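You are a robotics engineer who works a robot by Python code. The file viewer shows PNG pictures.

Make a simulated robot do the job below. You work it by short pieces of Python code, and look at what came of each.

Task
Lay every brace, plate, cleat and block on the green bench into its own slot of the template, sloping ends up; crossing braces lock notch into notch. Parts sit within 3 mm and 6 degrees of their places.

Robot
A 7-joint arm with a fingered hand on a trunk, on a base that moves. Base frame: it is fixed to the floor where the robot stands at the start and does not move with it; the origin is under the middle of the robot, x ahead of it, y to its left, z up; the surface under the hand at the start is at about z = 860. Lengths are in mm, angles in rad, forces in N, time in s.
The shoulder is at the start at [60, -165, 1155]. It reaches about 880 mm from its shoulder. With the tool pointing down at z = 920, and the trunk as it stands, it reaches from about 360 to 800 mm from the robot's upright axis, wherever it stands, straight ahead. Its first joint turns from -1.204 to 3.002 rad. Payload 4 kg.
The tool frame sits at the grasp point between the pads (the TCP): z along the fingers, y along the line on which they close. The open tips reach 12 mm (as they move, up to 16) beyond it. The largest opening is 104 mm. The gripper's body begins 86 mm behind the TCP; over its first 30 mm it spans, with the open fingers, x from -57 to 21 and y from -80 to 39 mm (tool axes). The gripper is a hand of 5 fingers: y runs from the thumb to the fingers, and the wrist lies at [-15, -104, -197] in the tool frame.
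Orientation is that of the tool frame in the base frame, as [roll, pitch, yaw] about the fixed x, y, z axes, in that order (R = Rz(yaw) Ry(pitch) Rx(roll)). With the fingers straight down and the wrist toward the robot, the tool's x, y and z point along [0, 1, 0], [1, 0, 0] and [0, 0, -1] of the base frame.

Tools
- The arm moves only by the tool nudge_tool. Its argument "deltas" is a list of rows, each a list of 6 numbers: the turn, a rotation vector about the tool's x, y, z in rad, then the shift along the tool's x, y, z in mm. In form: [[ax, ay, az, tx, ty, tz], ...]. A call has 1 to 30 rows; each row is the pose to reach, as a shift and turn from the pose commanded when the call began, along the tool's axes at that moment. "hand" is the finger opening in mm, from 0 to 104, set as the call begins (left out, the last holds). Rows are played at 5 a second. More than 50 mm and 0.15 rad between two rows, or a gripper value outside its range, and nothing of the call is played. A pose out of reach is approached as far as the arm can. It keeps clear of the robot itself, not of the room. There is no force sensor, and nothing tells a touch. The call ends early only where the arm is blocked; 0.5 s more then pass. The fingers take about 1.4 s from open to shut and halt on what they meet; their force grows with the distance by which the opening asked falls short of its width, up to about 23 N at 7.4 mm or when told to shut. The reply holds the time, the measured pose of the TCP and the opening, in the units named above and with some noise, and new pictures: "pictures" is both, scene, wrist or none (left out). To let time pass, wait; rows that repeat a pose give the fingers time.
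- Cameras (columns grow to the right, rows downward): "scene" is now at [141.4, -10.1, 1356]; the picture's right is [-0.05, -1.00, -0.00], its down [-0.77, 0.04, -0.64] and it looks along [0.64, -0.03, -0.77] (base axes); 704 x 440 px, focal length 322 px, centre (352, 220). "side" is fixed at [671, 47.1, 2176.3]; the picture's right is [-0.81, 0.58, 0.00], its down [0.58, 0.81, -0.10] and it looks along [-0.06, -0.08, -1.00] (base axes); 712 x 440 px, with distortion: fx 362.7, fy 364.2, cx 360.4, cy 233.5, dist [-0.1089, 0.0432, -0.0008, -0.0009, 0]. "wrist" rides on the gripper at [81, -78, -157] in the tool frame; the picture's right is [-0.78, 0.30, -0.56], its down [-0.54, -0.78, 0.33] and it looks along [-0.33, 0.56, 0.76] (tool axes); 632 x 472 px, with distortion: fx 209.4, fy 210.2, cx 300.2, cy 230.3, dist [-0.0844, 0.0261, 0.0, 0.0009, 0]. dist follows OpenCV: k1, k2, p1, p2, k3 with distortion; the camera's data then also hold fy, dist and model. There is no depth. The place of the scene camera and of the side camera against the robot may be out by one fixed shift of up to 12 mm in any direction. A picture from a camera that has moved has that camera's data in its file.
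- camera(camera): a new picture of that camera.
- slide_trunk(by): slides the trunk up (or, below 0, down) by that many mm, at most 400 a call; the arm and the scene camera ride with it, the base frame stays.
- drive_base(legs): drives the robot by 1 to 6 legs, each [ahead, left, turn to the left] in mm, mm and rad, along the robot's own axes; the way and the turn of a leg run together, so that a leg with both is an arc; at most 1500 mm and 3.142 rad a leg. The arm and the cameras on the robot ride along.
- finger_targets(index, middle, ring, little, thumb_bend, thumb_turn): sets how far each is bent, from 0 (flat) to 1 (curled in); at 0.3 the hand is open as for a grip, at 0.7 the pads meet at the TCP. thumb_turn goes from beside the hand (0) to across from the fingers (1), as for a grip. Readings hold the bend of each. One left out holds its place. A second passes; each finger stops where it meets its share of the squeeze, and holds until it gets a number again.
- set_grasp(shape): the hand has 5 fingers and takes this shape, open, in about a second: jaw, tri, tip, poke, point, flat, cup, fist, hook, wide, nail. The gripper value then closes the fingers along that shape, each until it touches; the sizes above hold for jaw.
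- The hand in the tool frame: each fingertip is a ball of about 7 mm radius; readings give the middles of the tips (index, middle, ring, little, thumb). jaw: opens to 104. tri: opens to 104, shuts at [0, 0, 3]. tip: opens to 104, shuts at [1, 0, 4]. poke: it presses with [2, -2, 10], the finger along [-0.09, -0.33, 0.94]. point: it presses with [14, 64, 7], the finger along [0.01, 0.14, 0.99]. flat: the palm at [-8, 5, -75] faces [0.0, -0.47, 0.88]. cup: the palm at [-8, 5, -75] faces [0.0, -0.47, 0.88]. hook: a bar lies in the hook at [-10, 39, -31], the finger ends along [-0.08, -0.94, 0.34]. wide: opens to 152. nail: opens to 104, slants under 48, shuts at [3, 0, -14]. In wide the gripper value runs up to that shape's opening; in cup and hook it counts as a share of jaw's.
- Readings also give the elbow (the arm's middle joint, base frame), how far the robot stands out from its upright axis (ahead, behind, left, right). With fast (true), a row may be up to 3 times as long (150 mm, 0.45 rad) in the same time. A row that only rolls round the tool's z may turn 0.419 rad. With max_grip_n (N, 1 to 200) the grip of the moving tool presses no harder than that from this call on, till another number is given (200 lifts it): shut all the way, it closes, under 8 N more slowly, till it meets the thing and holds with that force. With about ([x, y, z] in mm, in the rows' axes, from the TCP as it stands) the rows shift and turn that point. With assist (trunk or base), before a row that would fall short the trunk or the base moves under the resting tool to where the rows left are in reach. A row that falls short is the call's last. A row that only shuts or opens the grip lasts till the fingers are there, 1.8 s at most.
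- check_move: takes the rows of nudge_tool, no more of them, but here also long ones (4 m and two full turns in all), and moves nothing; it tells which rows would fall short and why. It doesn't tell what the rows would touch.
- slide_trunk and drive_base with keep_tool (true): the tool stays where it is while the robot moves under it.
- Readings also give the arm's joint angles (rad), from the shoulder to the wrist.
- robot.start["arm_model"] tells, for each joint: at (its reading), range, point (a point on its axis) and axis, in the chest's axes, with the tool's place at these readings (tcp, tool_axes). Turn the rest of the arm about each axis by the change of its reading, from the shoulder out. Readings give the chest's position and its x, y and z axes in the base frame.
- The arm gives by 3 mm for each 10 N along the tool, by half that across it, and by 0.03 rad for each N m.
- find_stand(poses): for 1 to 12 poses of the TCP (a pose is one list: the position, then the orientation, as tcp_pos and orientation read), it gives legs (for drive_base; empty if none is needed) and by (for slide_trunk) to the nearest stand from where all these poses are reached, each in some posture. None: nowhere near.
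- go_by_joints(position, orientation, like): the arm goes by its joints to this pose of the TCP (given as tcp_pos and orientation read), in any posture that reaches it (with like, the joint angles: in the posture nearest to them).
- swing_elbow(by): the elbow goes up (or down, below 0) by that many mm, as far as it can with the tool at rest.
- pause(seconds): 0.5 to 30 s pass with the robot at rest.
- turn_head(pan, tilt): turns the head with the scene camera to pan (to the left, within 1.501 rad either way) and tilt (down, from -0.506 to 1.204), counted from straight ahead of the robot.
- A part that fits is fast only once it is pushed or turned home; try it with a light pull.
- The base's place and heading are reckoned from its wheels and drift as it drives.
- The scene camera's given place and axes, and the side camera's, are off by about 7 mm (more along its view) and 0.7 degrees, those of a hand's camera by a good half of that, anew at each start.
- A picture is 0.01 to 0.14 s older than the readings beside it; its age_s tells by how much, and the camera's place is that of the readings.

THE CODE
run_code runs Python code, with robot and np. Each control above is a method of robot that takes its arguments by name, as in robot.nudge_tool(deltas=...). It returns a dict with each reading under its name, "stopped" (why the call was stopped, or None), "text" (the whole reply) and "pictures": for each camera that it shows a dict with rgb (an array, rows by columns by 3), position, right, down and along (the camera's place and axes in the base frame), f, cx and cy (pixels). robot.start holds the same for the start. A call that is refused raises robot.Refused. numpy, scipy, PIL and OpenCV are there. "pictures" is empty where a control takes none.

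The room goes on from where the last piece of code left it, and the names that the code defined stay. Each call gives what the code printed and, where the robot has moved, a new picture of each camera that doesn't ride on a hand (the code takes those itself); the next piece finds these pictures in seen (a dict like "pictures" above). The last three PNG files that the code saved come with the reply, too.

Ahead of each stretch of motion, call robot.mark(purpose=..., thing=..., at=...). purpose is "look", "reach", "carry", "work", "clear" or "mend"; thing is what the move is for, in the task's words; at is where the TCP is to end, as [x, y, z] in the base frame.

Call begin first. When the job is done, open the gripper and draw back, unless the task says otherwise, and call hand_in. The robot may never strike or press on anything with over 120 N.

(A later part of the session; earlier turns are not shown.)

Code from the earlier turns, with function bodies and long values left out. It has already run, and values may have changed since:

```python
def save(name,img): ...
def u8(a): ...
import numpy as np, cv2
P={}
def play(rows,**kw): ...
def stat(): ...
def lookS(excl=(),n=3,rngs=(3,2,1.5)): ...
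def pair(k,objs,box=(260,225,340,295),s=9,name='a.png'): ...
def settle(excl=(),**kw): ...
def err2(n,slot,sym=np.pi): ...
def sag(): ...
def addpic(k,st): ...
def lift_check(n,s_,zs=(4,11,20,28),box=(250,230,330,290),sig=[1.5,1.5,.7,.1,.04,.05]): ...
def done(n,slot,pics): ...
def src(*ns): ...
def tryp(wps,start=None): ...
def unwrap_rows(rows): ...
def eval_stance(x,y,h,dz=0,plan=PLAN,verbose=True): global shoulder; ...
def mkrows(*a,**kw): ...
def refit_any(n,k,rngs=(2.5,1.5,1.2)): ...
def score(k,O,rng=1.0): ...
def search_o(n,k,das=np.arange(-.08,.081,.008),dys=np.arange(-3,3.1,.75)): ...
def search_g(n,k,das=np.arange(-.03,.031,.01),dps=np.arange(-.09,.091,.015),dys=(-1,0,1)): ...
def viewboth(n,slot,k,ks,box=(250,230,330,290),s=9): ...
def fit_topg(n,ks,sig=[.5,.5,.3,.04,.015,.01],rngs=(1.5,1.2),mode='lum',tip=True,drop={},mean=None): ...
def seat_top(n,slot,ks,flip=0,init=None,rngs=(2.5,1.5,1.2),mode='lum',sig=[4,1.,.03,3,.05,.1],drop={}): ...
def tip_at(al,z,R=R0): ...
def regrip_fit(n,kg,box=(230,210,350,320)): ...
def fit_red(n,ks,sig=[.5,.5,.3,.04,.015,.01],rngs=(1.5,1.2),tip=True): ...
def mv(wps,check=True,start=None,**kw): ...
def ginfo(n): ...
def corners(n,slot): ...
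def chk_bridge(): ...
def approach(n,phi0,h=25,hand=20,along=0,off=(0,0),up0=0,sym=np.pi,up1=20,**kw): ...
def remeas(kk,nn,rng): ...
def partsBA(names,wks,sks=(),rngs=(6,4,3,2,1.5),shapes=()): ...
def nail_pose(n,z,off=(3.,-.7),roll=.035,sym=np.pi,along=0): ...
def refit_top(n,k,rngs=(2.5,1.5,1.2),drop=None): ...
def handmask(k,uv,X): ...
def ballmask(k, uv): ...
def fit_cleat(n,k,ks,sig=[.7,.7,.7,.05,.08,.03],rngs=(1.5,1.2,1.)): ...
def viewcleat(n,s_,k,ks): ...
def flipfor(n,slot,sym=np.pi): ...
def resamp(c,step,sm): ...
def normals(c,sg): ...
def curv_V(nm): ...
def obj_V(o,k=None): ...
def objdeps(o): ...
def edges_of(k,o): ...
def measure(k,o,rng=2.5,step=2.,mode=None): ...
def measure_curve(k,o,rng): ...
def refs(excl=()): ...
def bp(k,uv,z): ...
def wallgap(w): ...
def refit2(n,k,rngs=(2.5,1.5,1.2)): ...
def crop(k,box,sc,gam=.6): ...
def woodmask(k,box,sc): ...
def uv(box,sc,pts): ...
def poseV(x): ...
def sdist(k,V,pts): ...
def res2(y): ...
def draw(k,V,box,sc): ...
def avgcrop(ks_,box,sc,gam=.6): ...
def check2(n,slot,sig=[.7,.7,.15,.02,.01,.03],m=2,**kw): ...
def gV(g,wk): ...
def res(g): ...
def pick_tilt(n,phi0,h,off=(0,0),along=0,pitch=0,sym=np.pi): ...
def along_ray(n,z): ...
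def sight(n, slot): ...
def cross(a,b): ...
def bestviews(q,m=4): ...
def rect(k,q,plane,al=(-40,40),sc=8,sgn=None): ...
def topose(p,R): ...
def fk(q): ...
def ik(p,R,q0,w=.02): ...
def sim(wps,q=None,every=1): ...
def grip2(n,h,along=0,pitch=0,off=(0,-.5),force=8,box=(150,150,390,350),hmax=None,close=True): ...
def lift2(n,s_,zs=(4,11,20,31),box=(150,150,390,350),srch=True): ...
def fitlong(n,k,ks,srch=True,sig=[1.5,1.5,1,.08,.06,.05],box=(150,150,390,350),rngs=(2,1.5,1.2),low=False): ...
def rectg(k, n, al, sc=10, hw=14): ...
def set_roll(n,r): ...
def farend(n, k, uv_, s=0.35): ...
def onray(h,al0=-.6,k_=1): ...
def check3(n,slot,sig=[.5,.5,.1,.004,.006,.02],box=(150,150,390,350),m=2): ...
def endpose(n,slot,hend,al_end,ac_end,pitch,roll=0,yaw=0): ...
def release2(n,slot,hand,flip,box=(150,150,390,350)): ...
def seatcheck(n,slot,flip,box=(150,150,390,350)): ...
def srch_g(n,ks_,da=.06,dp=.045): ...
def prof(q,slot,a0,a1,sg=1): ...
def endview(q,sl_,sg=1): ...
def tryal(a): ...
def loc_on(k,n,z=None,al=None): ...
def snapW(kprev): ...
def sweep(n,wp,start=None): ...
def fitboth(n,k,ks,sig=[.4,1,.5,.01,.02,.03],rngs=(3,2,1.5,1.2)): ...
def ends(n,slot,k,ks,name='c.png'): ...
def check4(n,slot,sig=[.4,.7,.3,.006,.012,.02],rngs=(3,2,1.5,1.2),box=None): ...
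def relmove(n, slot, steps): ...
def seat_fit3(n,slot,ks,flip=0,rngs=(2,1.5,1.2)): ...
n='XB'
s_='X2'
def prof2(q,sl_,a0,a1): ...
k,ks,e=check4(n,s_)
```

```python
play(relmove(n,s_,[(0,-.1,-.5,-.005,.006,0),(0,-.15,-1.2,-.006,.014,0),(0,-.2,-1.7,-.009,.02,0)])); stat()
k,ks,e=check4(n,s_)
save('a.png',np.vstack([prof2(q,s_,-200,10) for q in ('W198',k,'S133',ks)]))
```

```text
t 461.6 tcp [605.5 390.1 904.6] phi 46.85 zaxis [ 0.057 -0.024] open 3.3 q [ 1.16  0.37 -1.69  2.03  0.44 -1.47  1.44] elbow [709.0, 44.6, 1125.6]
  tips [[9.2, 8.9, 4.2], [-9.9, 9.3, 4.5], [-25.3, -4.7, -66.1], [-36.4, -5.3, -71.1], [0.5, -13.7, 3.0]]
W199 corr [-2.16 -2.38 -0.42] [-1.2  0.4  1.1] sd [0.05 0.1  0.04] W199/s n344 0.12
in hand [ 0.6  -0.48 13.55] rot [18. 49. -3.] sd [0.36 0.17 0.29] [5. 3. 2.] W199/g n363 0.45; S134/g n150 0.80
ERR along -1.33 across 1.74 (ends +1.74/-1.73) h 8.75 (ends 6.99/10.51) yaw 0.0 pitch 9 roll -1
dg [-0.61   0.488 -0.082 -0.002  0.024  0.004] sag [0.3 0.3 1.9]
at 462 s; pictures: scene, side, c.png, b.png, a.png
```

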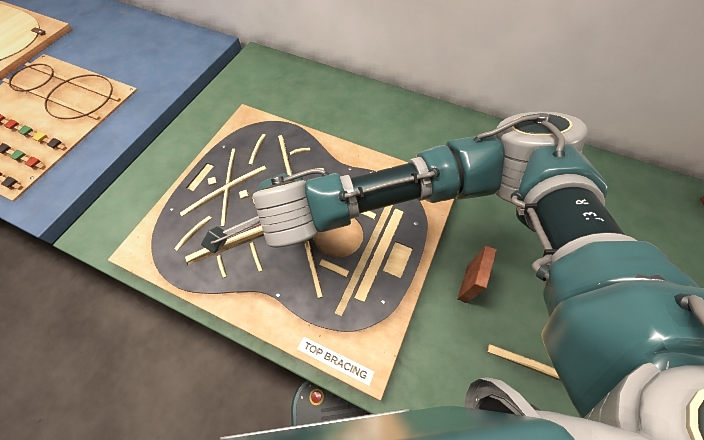

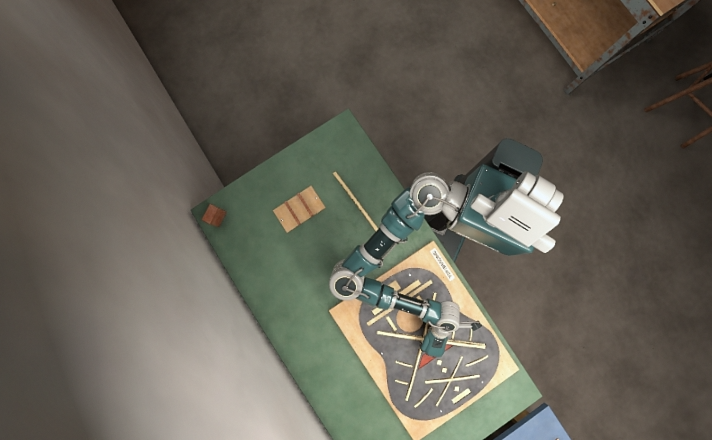

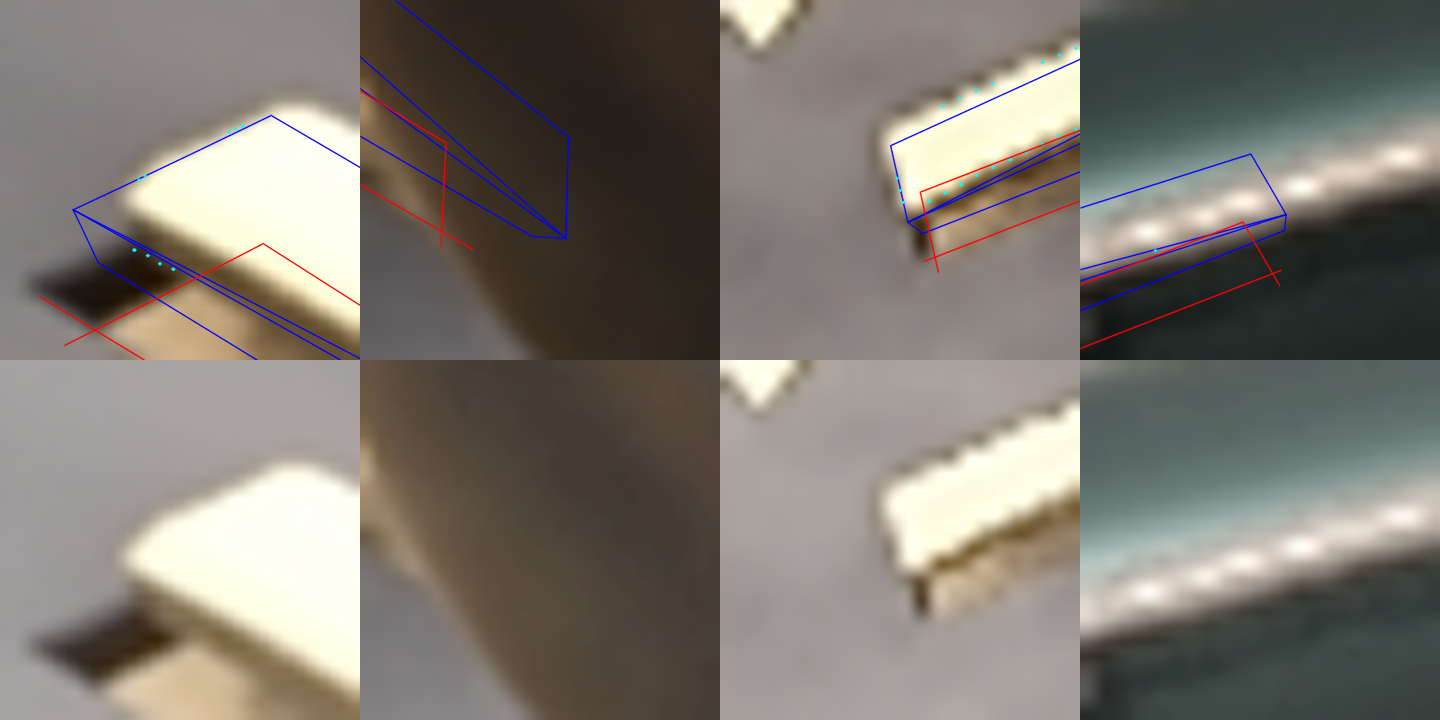

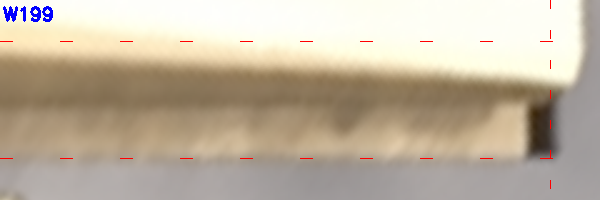

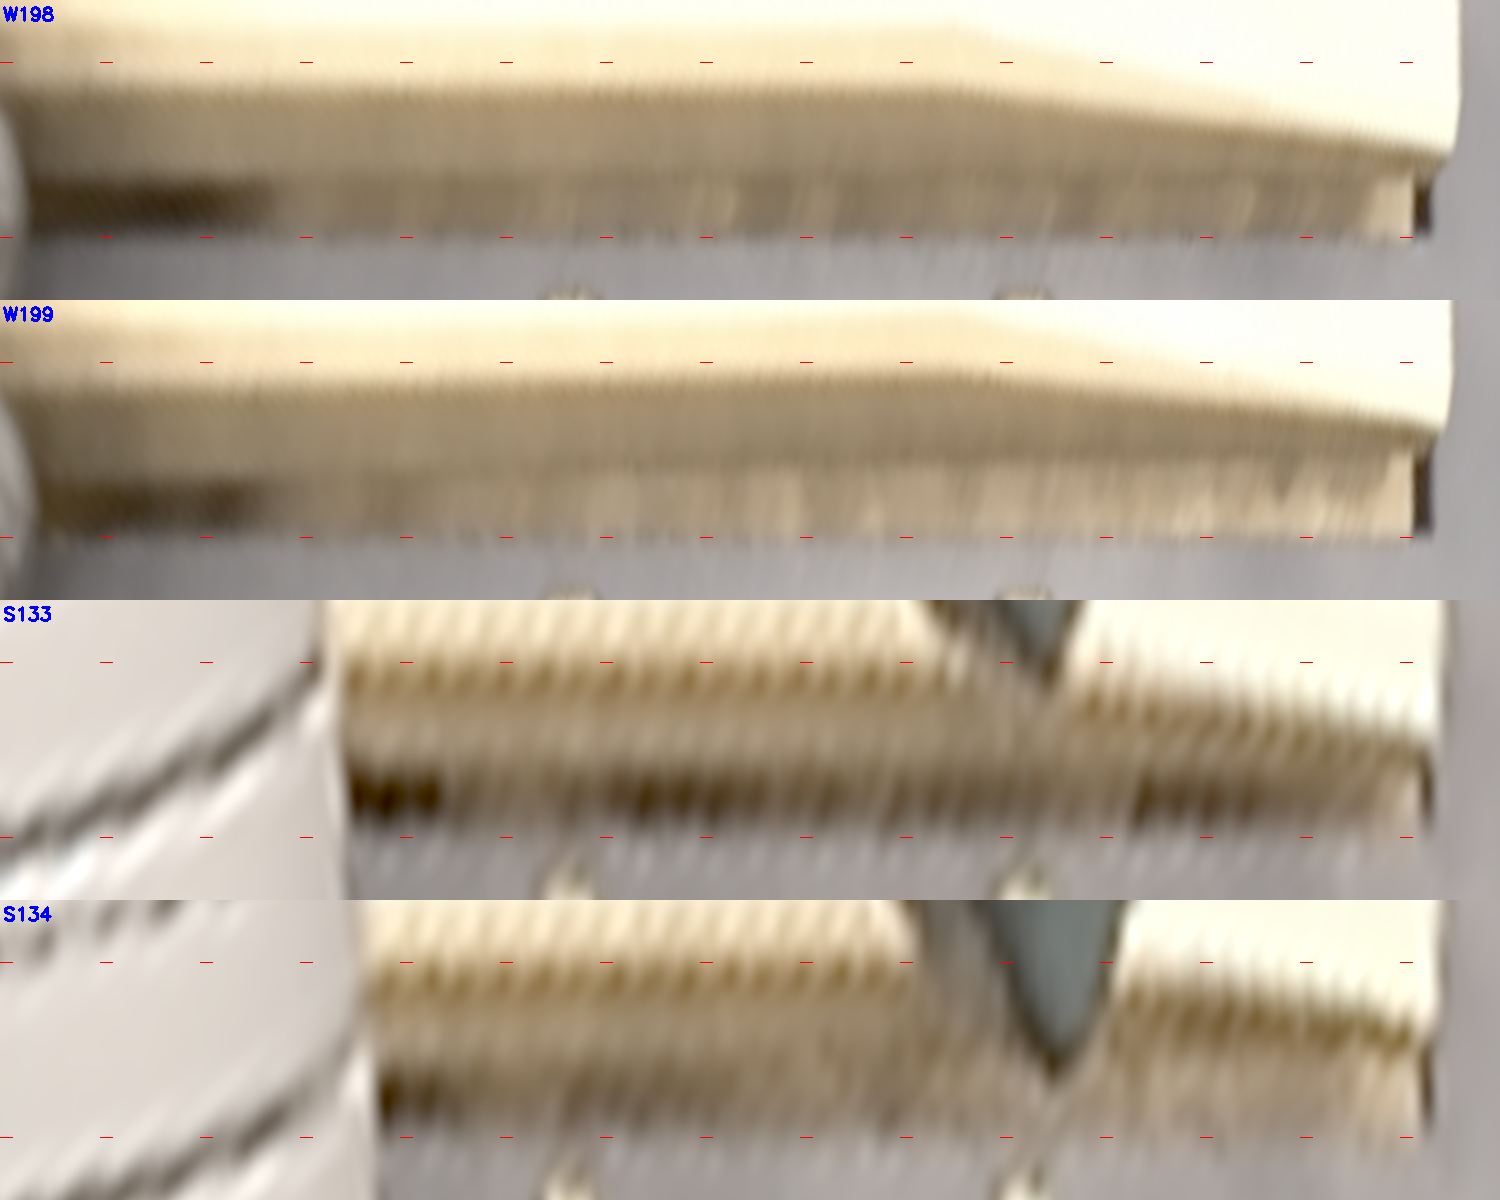

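```python
g1=P['g_'+n].copy(); P['g_'+n][:3]=g1[:3]-[-0.61,0.488,-0.082]; P['g_'+n][3:]=g1[3:]-[-0.002,0.024,0.004]; g198=P['g_'+n].copy()
res=[]
for da in np.arange(-.02,.051,.005):
    for dp in np.arange(-.02,.061,.01):
        P['g_'+n][:]=g198; P['g_'+n][4]+=dp; P['g_'+n][5]+=da
        res.append((score(k,('g',n))+2*score(ks,('g',n)),da,dp))
res.sort(key=lambda a:-a[0]); print(np.round(res[:8],3))
P['g_'+n][:]=g198; P['g_'+n][4]+=res[0][2]; P['g_'+n][5]+=res[0][1]
fitboth(n,k,ks,sig=[.4,.7,.3,.006,.02,.02],rngs=(2,1.5,1.2)); e=err2(n,s_); ends(n,s_,k,ks)
pair(k,[('g',n)],(40,60,460,400),2)
```

```text
[[674.507   0.02    0.02 ]
 [670.169   0.025   0.01 ]
 [668.68    0.03    0.   ]
 [640.368   0.035  -0.01 ]
 [633.269   0.015   0.03 ]
 [619.127   0.04   -0.02 ]
 [605.172   0.01    0.04 ]
 [577.654   0.005   0.05 ]]
in hand [ 1.35 -0.83 13.65] rot [15. 44. 11.] sd [0.29 0.16 0.28] [4. 3. 1.] W199/g n706 0.15; S134/g n129 0.29
ERR along -0.58 across 1.39 (ends +4.25/--1.47) h 8.60 (ends 6.01/11.20) yaw 14.7 pitch 13 roll -5
at 462 s; pictures: c.png, a.png
```

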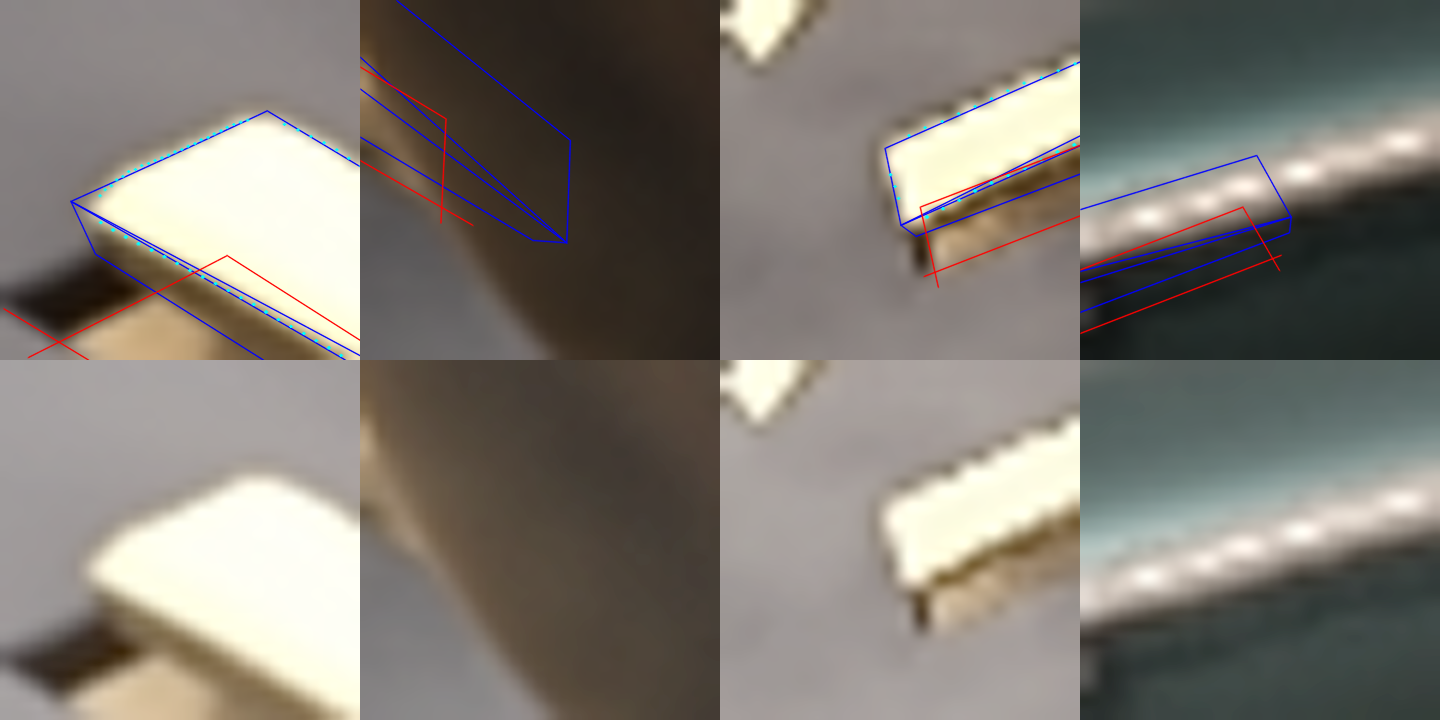

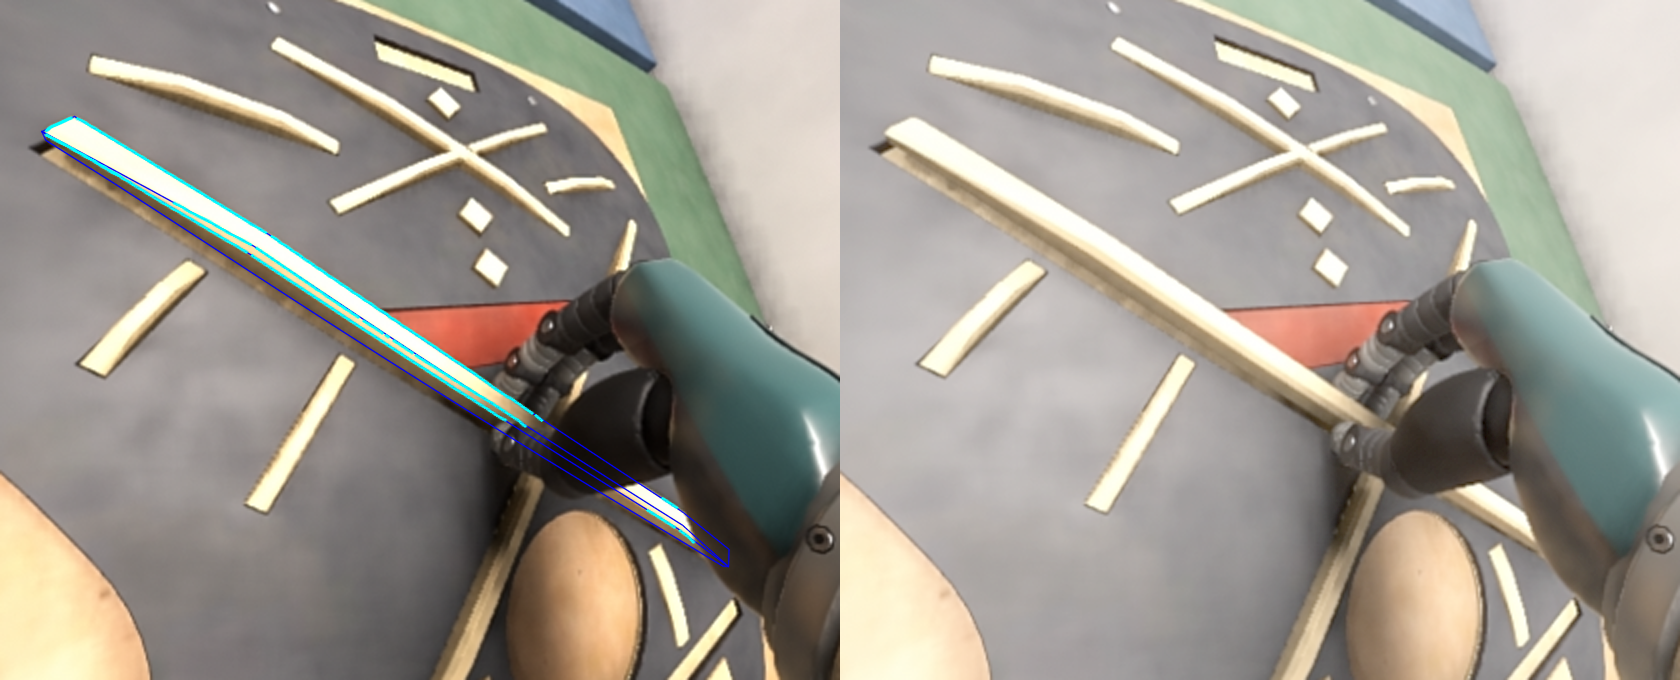

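```python
play(relmove(n,s_,[(0,-.3,0,0,0,0),(0,-.55,0,0,0,0),(0,-.8,0,0,0,0)])); stat()
def check5(n,slot,a0=-200):
    k=settle(excl=[slot]); ks=lookS(excl=[slot]); g=P['g_'+n].copy(); res=[]
    for da in np.arange(-.04,.041,.005):
        for dp in np.arange(-.04,.041,.01):
            P['g_'+n][:]=g; P['g_'+n][4]+=dp; P['g_'+n][5]+=da
            res.append((score(k,('g',n))+2*score(ks,('g',n))-20*abs(dp)/.04,da,dp))
    res.sort(key=lambda a:-a[0]); P['g_'+n][:]=g; P['g_'+n][4]+=res[0][2]; P['g_'+n][5]+=res[0][1]
    fitboth(n,k,ks,sig=[.4,.7,.3,.006,.02,.02],rngs=(2,1.5,1.2)); e=err2(n,slot); ends(n,slot,k,ks); print('dg',(P['g_'+n]-g).round(3),'sag',sag().round(1))
    save('a.png',np.vstack([prof2(q,slot,a0,10) for q in (k,ks)])); return k,ks,e
k,ks,e=check5(n,s_)
```

```text
t 462.8 tcp [605.4 390.2 904.4] phi 46.85 zaxis [ 0.057 -0.024] open 3.3 q [ 1.16  0.37 -1.69  2.03  0.44 -1.47  1.44] elbow [707.9, 42.4, 1127.8]
  tips [[9.2, 8.9, 4.2], [-9.9, 9.3, 4.5], [-25.3, -4.7, -66.1], [-36.4, -5.3, -71.1], [0.5, -13.7, 3.0]]
W200 corr [-2.07 -2.39 -0.35] [-1.   0.4  1. ] sd [0.05 0.1  0.04] W200/s n340 0.11
in hand [ 1.48 -0.77 13.68] rot [14. 44. 12.] sd [0.29 0.16 0.28] [4. 3. 1.] W200/g n698 0.15; S135/g n132 0.29
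ERR along -0.43 across 1.43 (ends +4.38/--1.53) h 8.52 (ends 5.84/11.21) yaw 15.1 pitch 14 roll -6
dg [ 0.132  0.063  0.031 -0.001 -0.001  0.   ] sag [0.8 1.1 1.8]
at 463 s; pictures: scene, side, c.png, a.png
```

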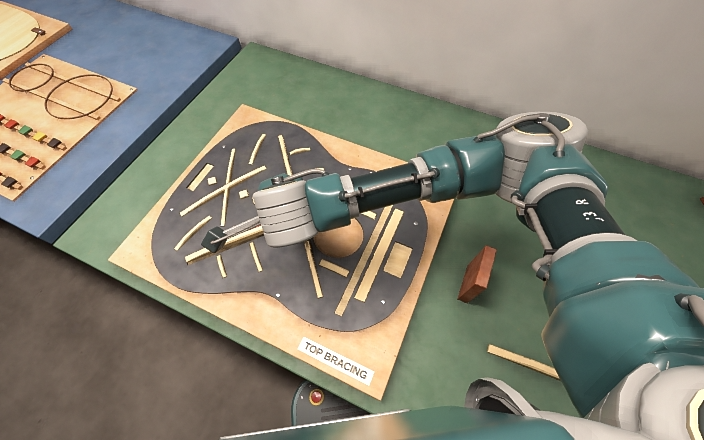

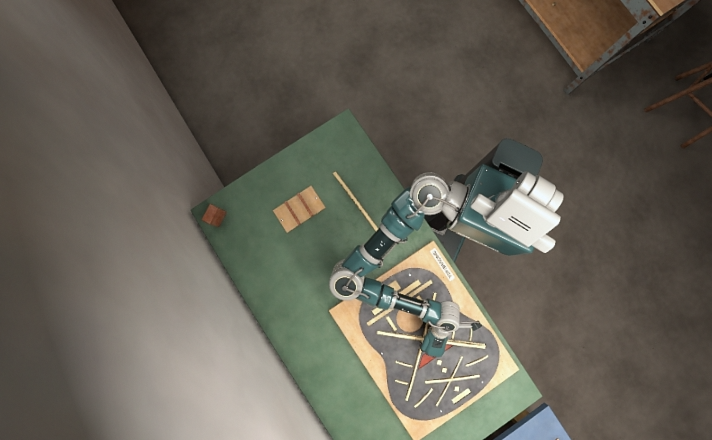

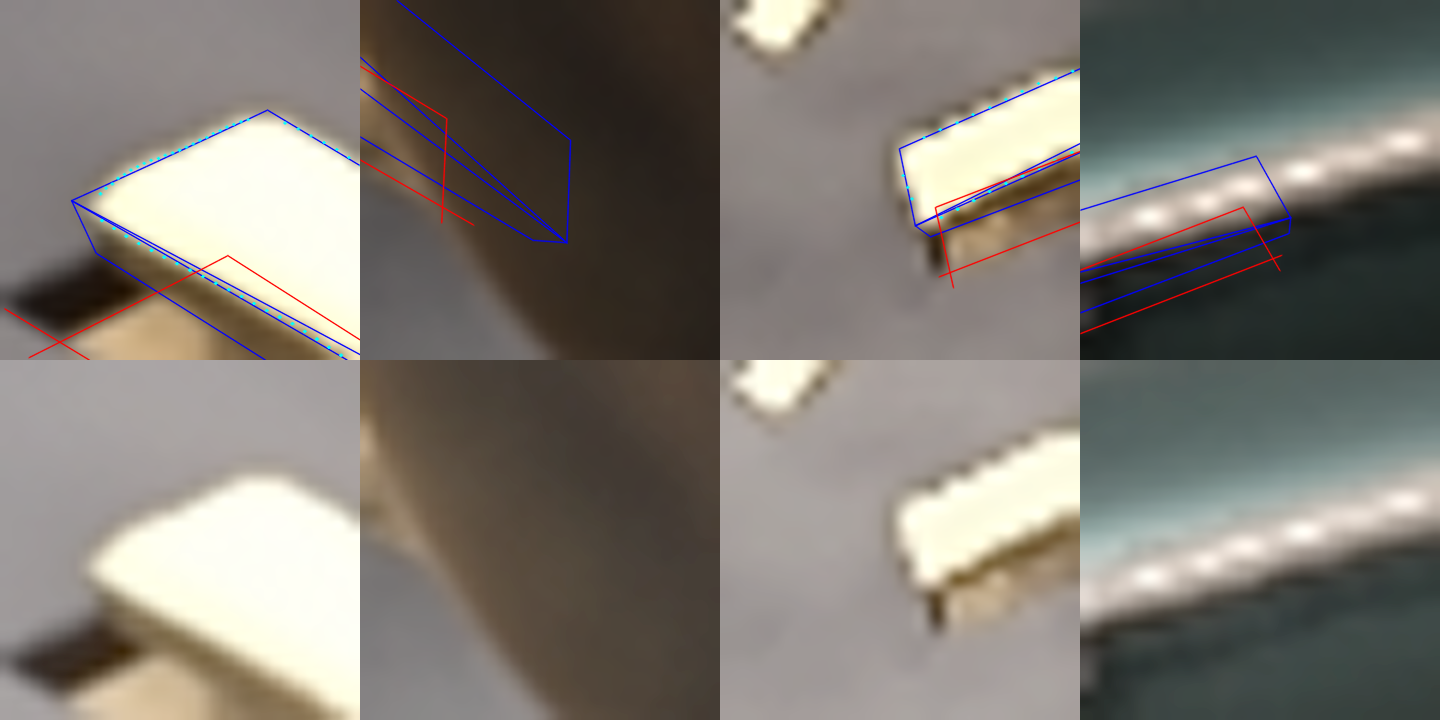

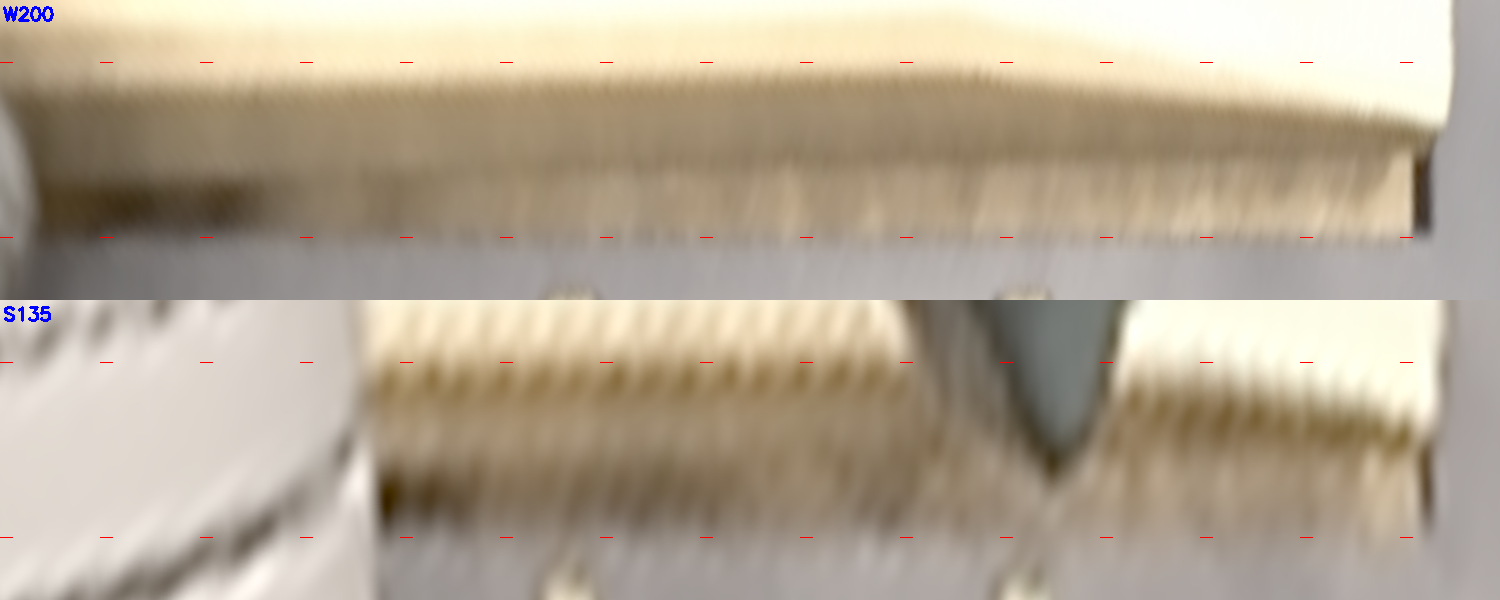

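```python
play(relmove(n,s_,[(0,-.2,.8,0,0,0),(0,-.5,1.2,-.002,0,0),(0,-.8,1.2,-.003,0,0)])); stat()
k,ks,e=check5(n,s_)
```

```text
t 464.0 tcp [605.  389.7 903.3] phi 46.85 zaxis [ 0.057 -0.024] open 3.3 q [ 1.16  0.37 -1.69  2.04  0.44 -1.47  1.44] elbow [708.9, 42.0, 1128.7]
  tips [[9.6, 9.2, 3.9], [-9.0, 9.6, 4.9], [-25.3, -4.7, -66.1], [-36.4, -5.3, -71.1], [0.5, -13.7, 3.0]]
W201 corr [-2.22 -2.57 -1.32] [-1.1  0.6  2. ] sd [0.05 0.09 0.04] W201/s n366 0.11
in hand [ 1.7  -0.82 13.79] rot [19. 17. -5.] sd [0.3  0.16 0.28] [4. 3. 1.] W201/g n703 0.15; S136/g n131 0.28
ERR along -0.59 across 0.31 (ends +0.00/-0.62) h 9.09 (ends 1.02/17.16) yaw -1.6 pitch 41 roll 0
dg [ 0.211 -0.044  0.109  0.005 -0.027 -0.016] sag [ 0.9  1.4 -0.2]
at 465 s; pictures: scene, side, c.png, a.png
```

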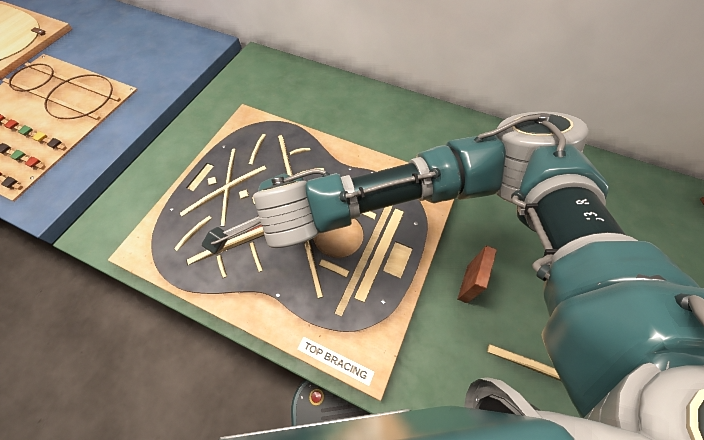

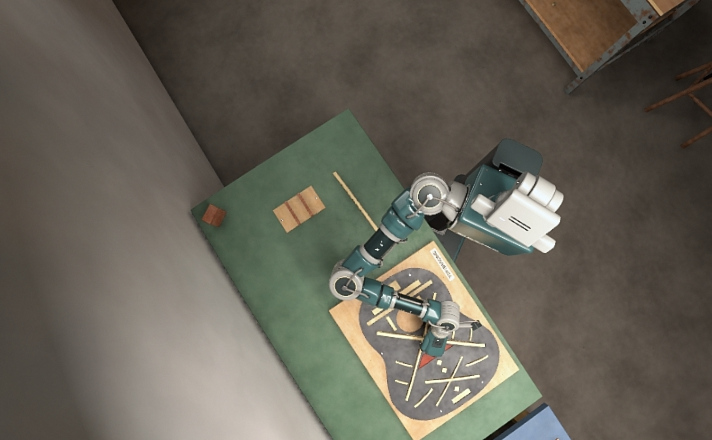

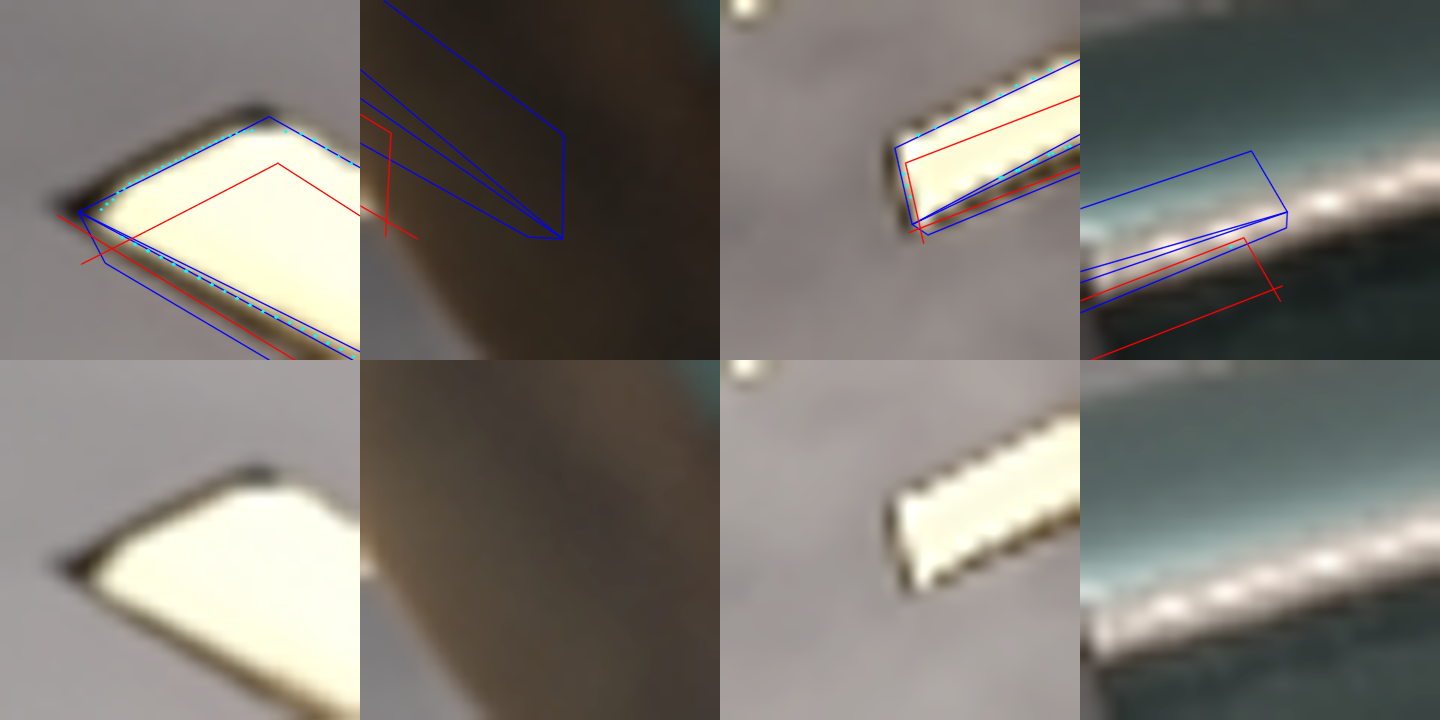

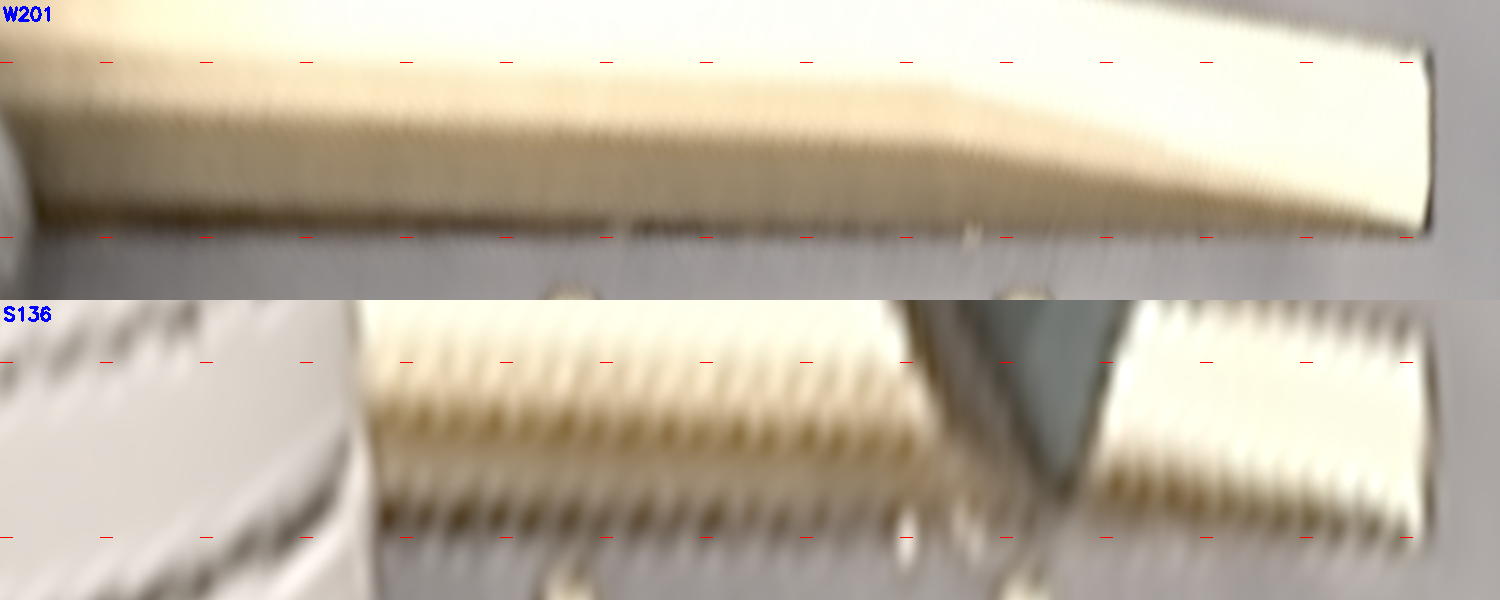

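```python
play(relmove(n,s_,[(.9,.4,0,0,0,0),(1.8,.7,-.3,0,0,0),(1.9,.7,-1.8,0,-.008,0),(1.9,.7,-3.8,0,-.018,0)])); stat()
k,ks,e=check5(n,s_)
```

```text
t 465.7 tcp [603.4 390.1 900.7] phi 47.06 zaxis [ 0.043 -0.014] open 2.5 q [ 1.15  0.38 -1.69  2.03  0.43 -1.45  1.44] elbow [708.1, 39.9, 1125.0]
  tips [[8.9, 8.7, 5.5], [-9.0, 9.6, 4.9], [-25.3, -4.7, -66.1], [-36.4, -5.3, -71.1], [0.5, -13.7, 3.0]]
W202 corr [-2.28 -3.52 -0.9 ] [-1.5  0.8 -0.7] sd [0.05 0.1  0.04] W202/s n324 0.12
in hand [ 1.64 -0.81 13.84] rot [23. 12.  1.] sd [0.3  0.16 0.28] [4. 3. 1.] W202/g n670 0.14; S137/g n143 0.29
ERR along 1.60 across 0.61 (ends +0.27/-0.96) h 5.52 (ends -0.29/11.32) yaw -1.8 pitch 30 roll 4
dg [-0.056  0.004  0.051  0.003 -0.006  0.005] sag [-0.1  0.   0.8]
at 466 s; pictures: scene, side, c.png, a.png
```

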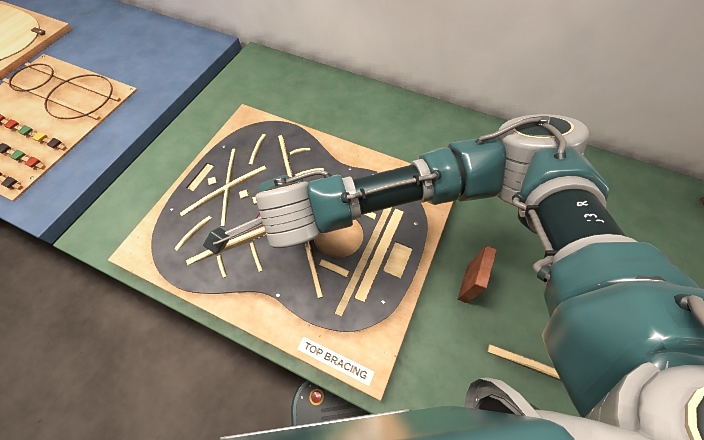

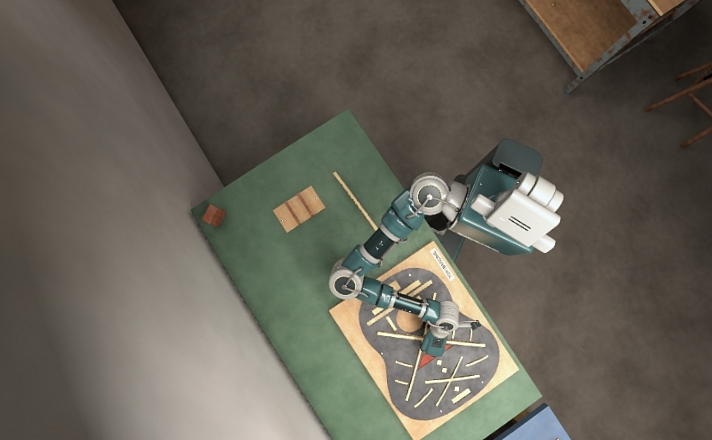

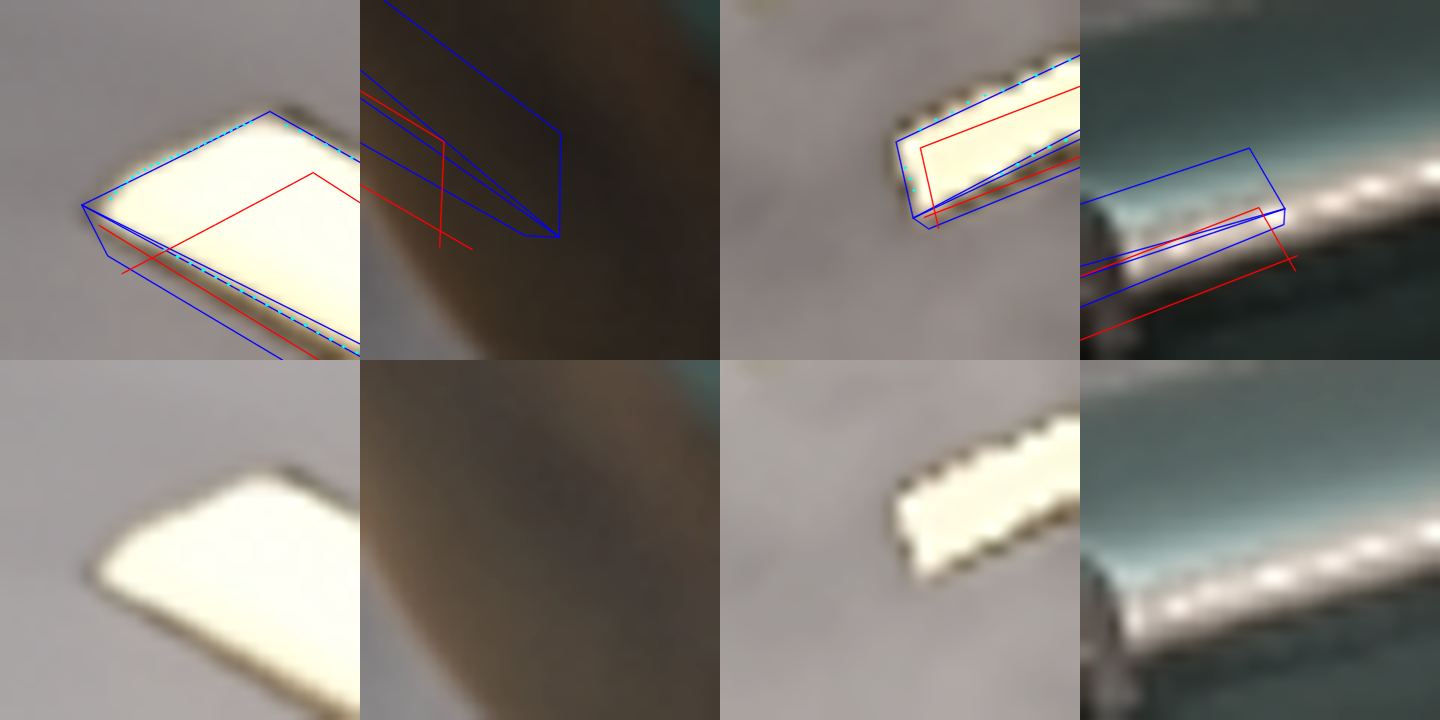

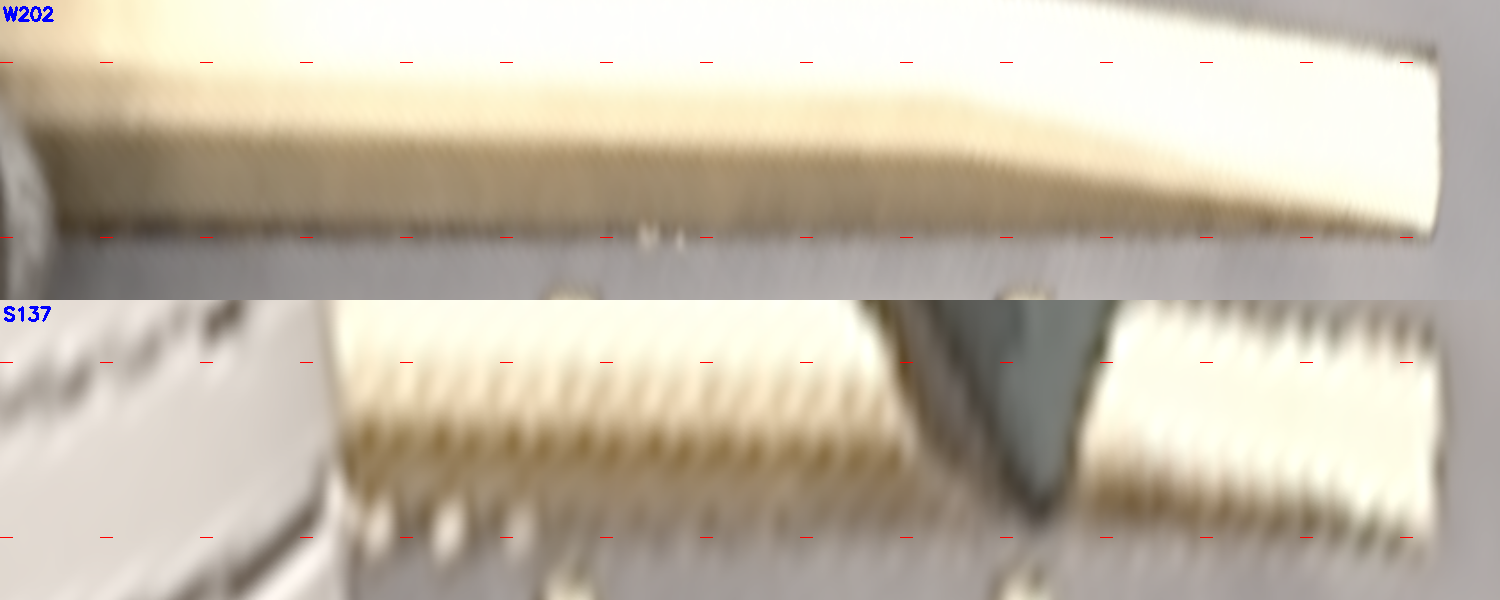

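```python
play(relmove(n,s_,[(-.1,0,-.7,0,-.004,0),(-.2,0,-1.4,0,-.009,0)])); stat()
k,ks=release2(n,s_,16,0,box=(40,60,460,400))
```

```text
t 467.0 tcp [603.2 390.4 900.2] phi 47.11 zaxis [ 0.038 -0.005] open 2.5 q [ 1.15  0.38 -1.69  2.03  0.43 -1.44  1.45] elbow [708.1, 35.9, 1125.7]
  tips [[8.9, 8.7, 5.5], [-9.0, 9.6, 4.9], [-25.3, -4.7, -66.1], [-36.4, -5.3, -71.1], [0.5, -13.7, 3.0]]
t 468.5 tcp [605.  389.4 898.5] phi 47.11 zaxis [ 0.037 -0.006] open 20.5 q [ 1.14  0.39 -1.69  2.03  0.43 -1.44  1.44] elbow [710.6, 36.8, 1124.9]
  tips [[8.7, 16.0, 3.9], [-9.2, 14.9, 4.3], [-25.1, -6.8, -57.9], [-36.5, -7.7, -62.7], [-0.1, -17.9, 3.1]]
W203 corr [-3.11 -2.28 -0.94] [-1.8  0.8  0.1] sd [0.05 0.11 0.05] W203/s n299 0.12
SEAT XB along 0.46 across -0.67 dz -0.12 (ends -1.41 1.17) yaw -5 roll -32 sd dz 0.81 end 1.20 W203/p n684 0.14; S138/p n147 0.27
at 469 s; pictures: scene, side, a.png, c.png
```

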